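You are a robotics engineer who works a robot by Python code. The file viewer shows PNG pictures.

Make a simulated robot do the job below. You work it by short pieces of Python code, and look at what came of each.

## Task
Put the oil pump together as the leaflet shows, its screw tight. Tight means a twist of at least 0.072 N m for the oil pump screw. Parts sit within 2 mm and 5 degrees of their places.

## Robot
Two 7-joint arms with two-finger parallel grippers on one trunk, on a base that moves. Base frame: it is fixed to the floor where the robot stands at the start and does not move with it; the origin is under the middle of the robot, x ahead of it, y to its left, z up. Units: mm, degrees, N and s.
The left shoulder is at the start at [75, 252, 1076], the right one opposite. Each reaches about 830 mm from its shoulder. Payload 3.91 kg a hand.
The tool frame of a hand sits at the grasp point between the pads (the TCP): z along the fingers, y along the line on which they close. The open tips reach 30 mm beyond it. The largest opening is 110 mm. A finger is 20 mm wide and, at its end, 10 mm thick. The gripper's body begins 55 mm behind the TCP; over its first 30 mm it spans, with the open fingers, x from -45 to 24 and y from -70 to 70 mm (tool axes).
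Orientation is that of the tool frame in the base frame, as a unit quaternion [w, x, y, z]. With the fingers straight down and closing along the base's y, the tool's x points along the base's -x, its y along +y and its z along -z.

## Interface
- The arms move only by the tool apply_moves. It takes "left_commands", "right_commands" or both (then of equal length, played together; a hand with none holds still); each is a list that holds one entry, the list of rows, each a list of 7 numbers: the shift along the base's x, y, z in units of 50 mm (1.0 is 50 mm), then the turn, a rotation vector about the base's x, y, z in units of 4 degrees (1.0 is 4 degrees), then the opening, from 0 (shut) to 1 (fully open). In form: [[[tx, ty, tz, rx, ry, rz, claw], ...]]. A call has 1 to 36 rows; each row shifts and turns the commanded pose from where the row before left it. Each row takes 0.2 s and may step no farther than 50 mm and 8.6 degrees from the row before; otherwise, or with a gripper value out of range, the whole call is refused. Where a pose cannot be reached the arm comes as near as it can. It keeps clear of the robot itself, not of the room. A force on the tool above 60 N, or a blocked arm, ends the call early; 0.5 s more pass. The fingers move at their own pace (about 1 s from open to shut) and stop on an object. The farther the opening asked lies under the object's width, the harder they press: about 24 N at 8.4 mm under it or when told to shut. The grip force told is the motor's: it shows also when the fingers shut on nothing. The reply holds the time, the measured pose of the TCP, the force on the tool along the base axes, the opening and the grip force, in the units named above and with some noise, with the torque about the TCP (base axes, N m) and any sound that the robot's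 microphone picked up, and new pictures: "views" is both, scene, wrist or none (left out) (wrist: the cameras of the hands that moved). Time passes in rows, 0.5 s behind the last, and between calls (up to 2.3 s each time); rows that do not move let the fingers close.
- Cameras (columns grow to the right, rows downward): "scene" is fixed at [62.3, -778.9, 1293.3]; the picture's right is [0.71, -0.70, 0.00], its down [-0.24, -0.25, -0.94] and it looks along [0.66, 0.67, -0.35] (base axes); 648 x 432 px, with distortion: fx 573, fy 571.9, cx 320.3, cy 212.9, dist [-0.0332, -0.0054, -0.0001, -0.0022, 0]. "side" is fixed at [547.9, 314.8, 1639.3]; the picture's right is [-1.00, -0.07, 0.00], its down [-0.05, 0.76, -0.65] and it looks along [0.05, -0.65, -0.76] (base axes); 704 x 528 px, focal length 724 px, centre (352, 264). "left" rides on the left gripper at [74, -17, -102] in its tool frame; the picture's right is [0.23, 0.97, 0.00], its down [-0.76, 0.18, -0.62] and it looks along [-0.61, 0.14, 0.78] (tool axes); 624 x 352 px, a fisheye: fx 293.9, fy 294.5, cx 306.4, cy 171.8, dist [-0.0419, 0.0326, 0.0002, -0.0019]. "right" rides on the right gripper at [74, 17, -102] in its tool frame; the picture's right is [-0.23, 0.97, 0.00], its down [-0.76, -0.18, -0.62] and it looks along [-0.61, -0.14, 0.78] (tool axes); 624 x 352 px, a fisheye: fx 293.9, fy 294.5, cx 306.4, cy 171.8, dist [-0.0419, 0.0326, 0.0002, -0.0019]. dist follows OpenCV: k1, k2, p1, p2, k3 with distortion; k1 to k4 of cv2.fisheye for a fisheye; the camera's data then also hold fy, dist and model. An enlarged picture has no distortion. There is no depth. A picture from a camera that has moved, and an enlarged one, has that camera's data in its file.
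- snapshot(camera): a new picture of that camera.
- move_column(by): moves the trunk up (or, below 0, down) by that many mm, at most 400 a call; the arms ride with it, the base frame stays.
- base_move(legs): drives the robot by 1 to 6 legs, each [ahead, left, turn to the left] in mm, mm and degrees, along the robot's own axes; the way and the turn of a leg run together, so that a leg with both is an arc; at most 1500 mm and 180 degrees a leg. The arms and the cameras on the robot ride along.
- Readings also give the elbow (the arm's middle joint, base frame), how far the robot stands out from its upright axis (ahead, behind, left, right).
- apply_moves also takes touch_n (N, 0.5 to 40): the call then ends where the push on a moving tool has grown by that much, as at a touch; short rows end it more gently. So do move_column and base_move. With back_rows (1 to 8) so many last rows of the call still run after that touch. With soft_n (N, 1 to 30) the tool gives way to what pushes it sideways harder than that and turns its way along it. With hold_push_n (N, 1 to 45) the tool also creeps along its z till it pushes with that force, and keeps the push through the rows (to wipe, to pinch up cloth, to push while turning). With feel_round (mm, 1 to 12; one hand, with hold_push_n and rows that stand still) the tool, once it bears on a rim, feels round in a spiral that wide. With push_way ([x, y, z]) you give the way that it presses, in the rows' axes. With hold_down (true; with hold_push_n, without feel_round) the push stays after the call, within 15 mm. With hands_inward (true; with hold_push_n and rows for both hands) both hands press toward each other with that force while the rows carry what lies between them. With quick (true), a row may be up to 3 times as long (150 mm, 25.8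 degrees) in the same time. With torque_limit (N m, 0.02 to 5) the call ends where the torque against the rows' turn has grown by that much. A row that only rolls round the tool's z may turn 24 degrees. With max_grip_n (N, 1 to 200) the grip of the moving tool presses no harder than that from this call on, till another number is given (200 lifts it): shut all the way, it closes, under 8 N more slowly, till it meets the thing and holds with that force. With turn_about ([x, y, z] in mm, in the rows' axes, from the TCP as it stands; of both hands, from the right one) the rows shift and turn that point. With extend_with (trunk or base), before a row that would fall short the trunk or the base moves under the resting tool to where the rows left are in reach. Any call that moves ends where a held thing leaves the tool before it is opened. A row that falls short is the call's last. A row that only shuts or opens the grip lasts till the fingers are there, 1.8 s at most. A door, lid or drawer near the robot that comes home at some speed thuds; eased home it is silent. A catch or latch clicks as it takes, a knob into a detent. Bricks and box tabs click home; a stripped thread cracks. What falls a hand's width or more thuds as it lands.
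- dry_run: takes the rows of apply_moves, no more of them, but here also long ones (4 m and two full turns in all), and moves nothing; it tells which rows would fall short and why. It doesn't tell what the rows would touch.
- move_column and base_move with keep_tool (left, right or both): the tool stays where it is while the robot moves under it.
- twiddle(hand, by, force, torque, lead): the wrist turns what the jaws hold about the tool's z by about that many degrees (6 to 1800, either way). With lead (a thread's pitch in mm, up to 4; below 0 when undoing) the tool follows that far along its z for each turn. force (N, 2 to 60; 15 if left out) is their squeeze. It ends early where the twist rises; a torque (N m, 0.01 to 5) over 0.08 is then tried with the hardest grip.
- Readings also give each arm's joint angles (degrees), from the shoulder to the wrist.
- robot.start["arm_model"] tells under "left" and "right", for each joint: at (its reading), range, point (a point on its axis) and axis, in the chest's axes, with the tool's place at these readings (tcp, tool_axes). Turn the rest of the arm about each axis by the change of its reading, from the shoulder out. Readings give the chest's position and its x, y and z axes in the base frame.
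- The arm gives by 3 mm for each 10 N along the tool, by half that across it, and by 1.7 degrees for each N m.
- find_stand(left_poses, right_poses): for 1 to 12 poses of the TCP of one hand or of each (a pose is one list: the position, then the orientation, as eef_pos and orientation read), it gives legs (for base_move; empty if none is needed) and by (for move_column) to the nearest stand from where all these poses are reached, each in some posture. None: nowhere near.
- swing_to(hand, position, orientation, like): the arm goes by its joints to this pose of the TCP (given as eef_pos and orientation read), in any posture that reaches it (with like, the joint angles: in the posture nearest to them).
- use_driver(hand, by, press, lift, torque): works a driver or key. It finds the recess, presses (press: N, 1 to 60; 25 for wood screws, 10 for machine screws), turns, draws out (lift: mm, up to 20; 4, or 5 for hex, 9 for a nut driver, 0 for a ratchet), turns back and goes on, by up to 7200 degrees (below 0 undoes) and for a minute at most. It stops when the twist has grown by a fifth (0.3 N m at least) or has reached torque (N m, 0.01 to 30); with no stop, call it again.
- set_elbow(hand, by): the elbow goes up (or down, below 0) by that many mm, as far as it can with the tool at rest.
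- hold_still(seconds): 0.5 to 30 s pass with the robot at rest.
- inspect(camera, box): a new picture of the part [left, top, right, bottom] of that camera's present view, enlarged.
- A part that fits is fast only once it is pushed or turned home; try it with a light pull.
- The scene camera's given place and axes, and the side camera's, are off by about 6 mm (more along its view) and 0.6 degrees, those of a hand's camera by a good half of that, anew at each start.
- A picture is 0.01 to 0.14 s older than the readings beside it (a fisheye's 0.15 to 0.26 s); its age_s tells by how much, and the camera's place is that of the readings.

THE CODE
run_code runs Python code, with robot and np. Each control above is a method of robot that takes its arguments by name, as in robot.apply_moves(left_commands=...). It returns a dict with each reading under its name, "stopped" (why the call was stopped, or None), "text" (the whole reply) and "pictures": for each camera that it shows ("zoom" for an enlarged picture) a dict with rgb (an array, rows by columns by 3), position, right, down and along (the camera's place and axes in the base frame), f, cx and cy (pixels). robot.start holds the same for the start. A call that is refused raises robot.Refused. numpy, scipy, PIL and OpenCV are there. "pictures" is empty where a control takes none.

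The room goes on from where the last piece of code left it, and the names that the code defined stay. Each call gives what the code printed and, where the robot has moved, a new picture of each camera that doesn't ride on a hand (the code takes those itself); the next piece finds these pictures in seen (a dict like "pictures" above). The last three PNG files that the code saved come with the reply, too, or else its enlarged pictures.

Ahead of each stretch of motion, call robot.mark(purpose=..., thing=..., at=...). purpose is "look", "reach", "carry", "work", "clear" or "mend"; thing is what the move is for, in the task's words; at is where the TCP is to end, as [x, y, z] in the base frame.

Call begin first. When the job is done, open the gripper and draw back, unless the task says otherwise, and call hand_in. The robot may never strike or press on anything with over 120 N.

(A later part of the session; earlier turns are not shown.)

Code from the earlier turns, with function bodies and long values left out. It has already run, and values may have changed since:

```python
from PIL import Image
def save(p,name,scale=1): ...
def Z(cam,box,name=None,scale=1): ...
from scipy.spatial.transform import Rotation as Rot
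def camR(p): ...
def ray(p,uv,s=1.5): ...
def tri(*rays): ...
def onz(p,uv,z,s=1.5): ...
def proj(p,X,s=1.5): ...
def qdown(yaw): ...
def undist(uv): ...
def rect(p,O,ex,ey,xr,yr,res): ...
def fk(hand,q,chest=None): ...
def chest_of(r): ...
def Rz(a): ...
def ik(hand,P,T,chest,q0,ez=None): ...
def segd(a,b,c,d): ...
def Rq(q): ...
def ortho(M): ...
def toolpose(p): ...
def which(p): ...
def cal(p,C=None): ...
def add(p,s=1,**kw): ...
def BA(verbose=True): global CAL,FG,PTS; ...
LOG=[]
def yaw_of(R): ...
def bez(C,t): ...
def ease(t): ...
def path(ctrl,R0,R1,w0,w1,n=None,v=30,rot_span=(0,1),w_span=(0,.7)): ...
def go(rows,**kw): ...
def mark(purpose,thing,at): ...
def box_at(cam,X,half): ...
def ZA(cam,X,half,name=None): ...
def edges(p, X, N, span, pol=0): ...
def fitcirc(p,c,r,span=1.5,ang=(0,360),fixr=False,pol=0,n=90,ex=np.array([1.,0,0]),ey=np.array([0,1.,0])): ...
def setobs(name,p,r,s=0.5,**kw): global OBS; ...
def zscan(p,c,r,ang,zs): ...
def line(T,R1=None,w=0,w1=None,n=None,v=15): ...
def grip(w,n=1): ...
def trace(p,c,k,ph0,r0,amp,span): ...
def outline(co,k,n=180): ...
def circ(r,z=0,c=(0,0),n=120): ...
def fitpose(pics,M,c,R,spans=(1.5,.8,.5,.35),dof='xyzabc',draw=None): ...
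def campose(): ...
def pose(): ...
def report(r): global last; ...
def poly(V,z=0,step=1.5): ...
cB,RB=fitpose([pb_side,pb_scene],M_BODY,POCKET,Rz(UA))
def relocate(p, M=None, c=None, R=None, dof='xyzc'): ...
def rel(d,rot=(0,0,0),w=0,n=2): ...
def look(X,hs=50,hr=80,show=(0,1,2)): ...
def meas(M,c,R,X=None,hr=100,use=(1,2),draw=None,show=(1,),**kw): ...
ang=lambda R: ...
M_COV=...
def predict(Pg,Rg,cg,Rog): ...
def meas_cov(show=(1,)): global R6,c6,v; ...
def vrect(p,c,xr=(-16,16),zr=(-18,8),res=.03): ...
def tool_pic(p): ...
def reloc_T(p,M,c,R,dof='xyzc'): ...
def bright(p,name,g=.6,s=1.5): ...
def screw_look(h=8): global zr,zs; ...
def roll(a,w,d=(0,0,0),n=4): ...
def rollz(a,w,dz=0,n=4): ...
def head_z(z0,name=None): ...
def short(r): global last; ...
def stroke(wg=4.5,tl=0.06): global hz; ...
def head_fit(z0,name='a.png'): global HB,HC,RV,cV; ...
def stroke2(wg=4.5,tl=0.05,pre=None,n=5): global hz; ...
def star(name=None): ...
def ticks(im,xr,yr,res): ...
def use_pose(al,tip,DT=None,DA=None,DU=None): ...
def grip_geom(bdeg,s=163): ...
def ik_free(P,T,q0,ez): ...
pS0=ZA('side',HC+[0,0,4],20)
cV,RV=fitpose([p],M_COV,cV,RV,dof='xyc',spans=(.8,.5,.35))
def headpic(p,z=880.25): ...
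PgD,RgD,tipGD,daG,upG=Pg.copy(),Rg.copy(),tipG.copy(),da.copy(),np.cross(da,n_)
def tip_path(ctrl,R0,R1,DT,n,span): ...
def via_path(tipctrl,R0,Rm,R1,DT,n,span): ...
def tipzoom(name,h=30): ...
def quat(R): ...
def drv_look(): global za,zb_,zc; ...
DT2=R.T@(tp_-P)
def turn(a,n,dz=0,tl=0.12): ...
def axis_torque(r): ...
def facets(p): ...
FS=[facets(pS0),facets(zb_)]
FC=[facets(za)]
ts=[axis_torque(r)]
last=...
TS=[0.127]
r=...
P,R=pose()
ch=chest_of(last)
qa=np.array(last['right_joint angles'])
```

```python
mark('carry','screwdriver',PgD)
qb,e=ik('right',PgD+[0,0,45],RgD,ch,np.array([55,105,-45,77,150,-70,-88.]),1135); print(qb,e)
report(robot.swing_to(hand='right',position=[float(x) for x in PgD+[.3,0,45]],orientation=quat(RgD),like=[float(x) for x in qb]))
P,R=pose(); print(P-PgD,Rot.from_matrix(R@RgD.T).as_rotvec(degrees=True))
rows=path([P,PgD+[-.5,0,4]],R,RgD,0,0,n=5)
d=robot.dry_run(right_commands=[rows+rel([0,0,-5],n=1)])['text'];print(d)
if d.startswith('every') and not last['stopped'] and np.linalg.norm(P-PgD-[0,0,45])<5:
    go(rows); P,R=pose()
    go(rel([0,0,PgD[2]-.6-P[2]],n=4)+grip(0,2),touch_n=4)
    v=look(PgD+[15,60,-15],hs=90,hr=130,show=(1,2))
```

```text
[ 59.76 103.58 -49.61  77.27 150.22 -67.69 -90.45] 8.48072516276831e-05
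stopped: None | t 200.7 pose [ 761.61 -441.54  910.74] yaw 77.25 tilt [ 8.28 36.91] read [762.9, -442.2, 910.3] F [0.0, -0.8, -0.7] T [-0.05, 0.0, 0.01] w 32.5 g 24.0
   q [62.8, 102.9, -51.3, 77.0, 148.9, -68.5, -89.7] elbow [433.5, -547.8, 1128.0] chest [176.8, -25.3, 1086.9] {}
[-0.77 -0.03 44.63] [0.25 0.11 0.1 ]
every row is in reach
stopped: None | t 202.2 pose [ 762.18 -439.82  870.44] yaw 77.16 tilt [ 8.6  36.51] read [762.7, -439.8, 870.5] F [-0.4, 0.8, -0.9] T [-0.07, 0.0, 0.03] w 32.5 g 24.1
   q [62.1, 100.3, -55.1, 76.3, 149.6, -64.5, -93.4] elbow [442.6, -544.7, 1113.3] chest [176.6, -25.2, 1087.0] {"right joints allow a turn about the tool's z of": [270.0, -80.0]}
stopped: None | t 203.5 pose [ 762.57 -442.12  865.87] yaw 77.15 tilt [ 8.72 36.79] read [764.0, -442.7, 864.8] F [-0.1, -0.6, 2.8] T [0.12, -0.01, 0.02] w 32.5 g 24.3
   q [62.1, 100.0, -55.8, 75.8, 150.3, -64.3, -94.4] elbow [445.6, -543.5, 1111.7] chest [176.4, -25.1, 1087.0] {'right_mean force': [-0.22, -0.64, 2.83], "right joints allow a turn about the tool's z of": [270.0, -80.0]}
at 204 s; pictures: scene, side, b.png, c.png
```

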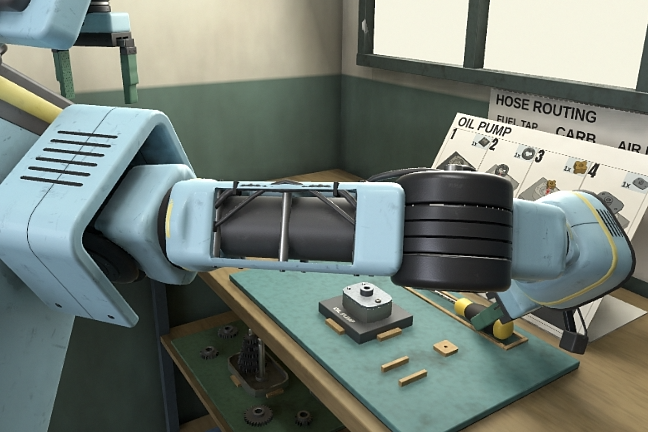

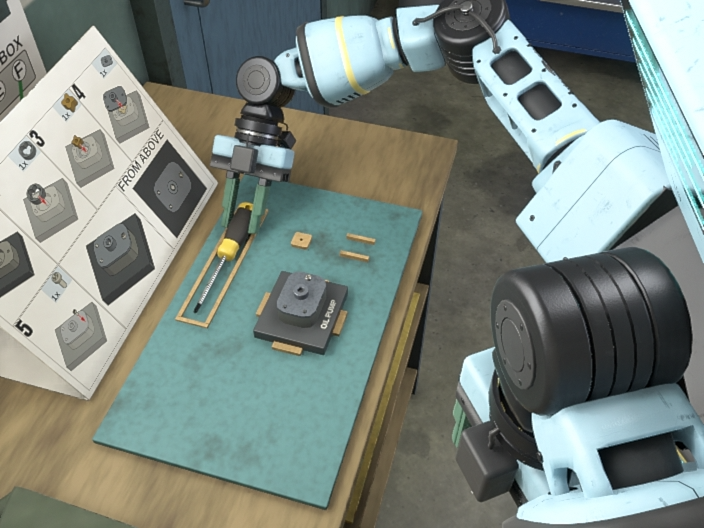

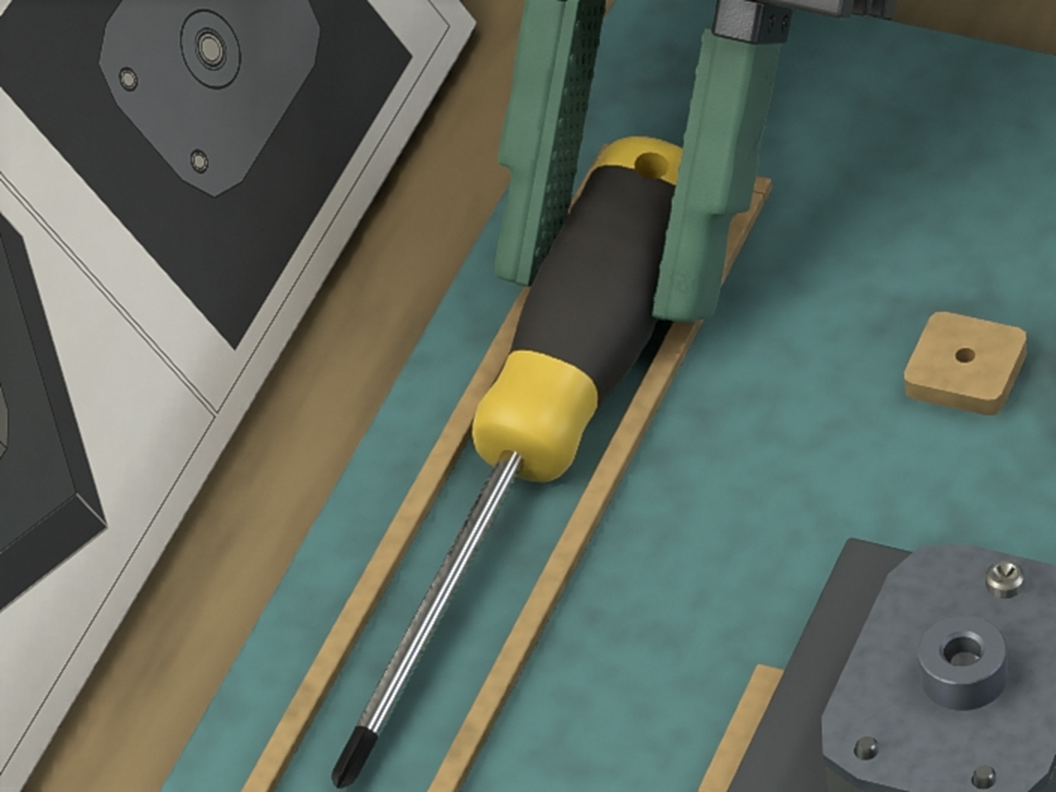

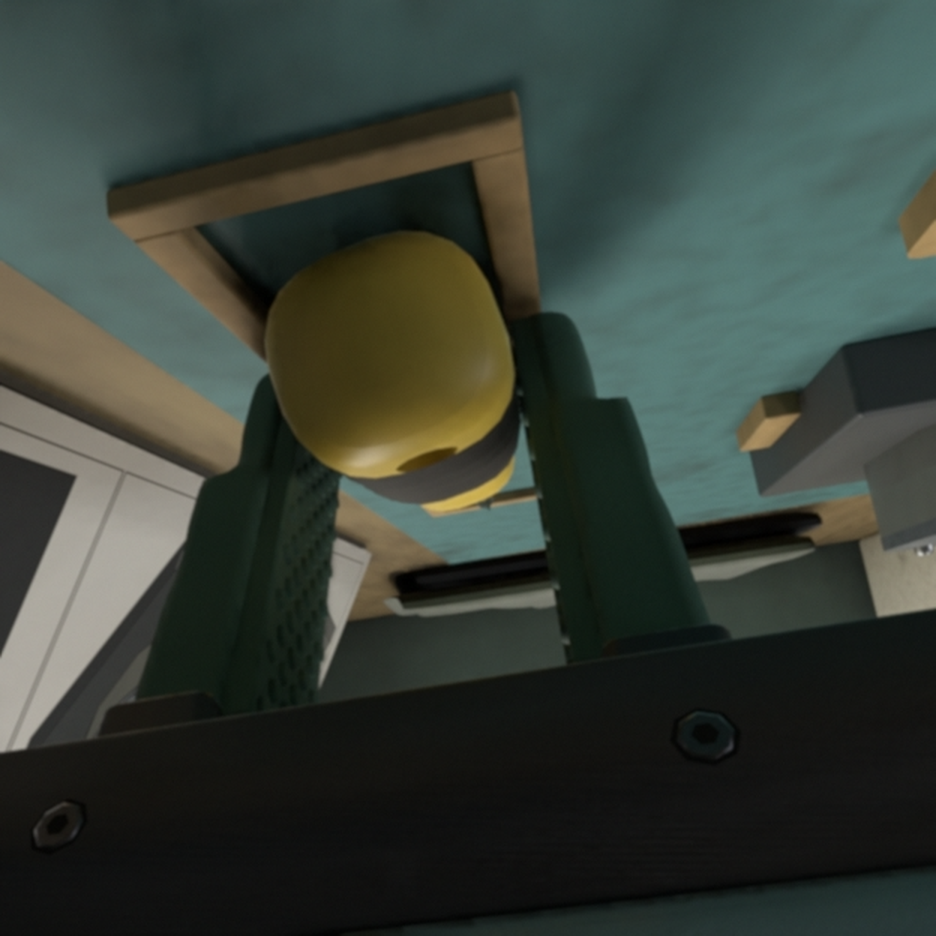

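```python
P,R=pose(); T=P+[-70,-40,150]
rows=grip(50)+path([P,P+[-3,-12,70],T+[20,10,-30],T],R,R,50,70,v=30,w_span=(.3,1))
d=robot.dry_run(right_commands=[rows])['text'];print(d)
assert d.startswith('every')
mark('clear','screwdriver',T); go(rows+grip(70))
fa=ZA('scene',cB,55,'a.png'); fb=ZA('side',cB,55,'b.png'); Z('side',[80,160,440,520],'c.png',1.5)
cF,RF=fitpose([fa,fb],M_COV,cV,RV,spans=(.8,.5,.35)); print('cover vs the body at the start',cF-cB,ang(RF)-ang(RB))
print([ (r['time_s'],k,v) for r,_,_ in LOG for k,v in r.items() if 'sound' in k.lower() or 'heard' in k.lower()])
```

```text
every row is in reach
stopped: None | t 206.2 pose [ 692.05 -479.54 1014.58] yaw 76.78 tilt [ 8.79 36.34] read [693.1, -479.5, 1014.9] F [0.6, -0.7, -0.2] T [-0.02, 0.01, 0.03] w 69.6 g 0.1
   q [83.3, 116.2, -59.1, 84.3, 146.6, -80.5, -83.3] elbow [357.3, -561.7, 1164.0] chest [176.2, -24.9, 1084.7] {"right joints allow a turn about the tool's z of": [260.0, -100.0]}
fit ['scene', 'side'] [ 655.71 -279.32  876.05] ang -102.68 tilt [ 0.   -0.07] inl 296/315
cover vs the body at the start [-0.29 -0.04  4.08] -0.5484630505862924
[]
at 206 s; pictures: scene, side, a.png, b.png, c.png
```

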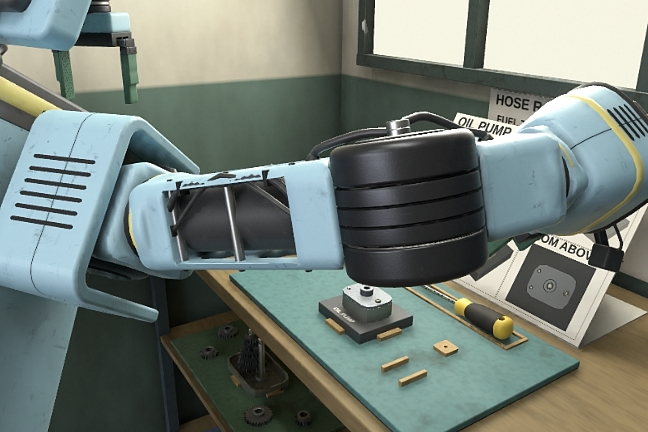

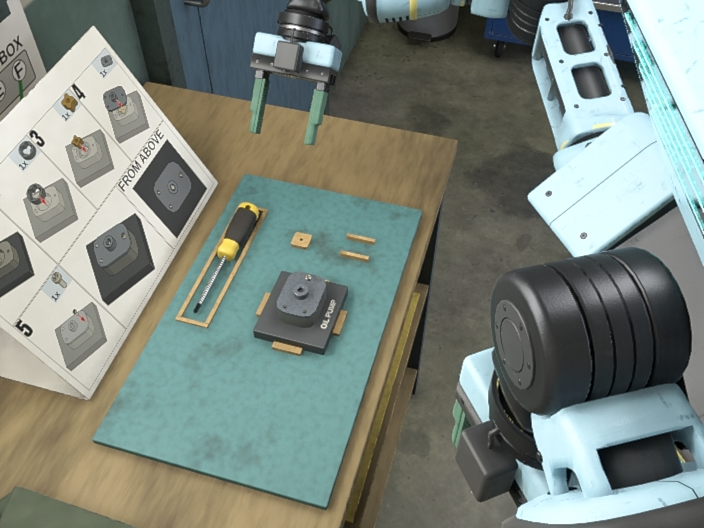

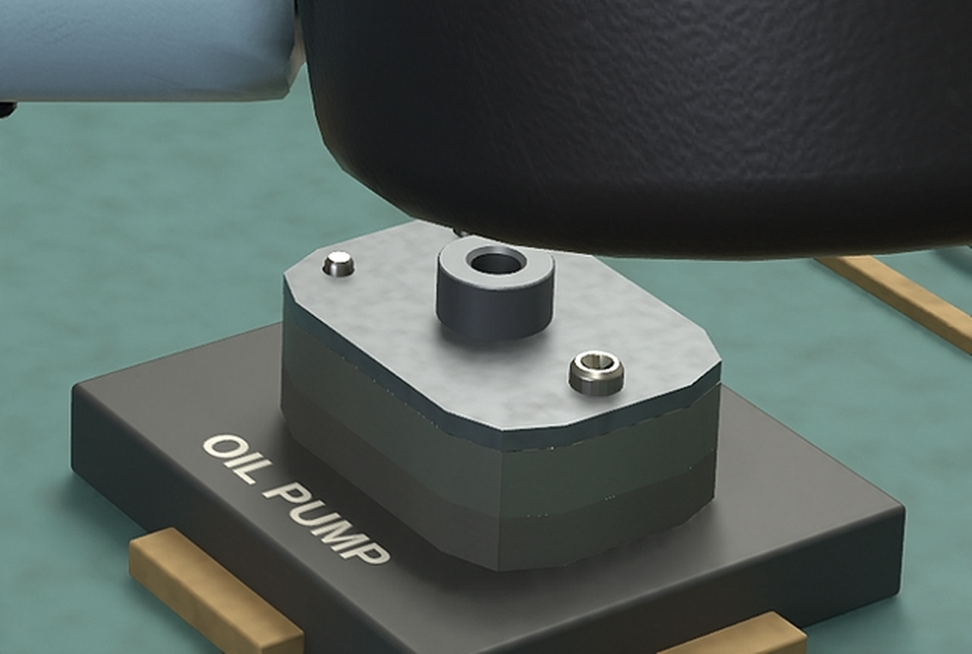

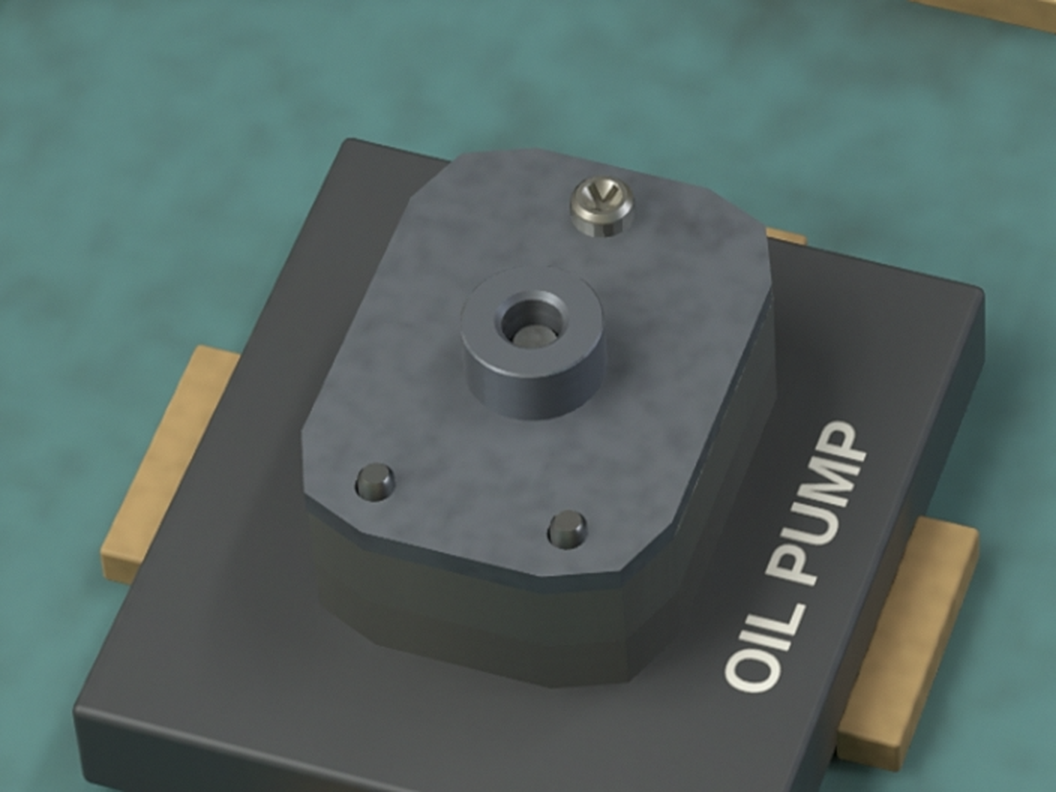

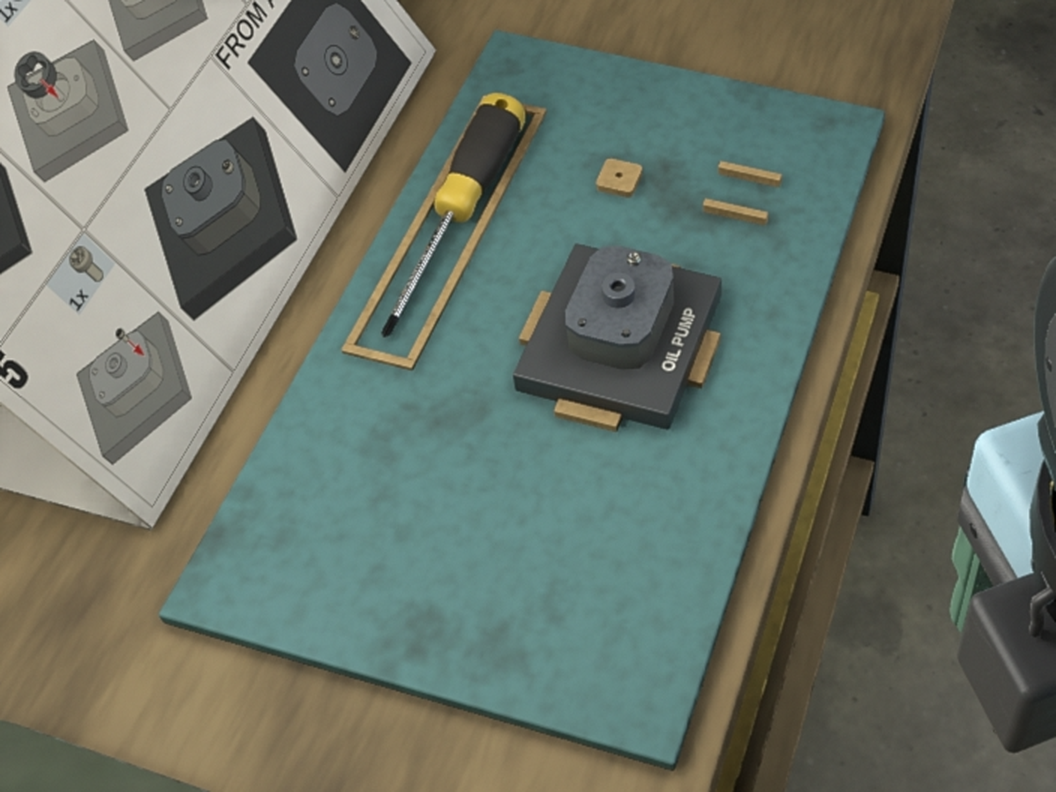

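Request:
hand_in()

```text
Handed in.
```

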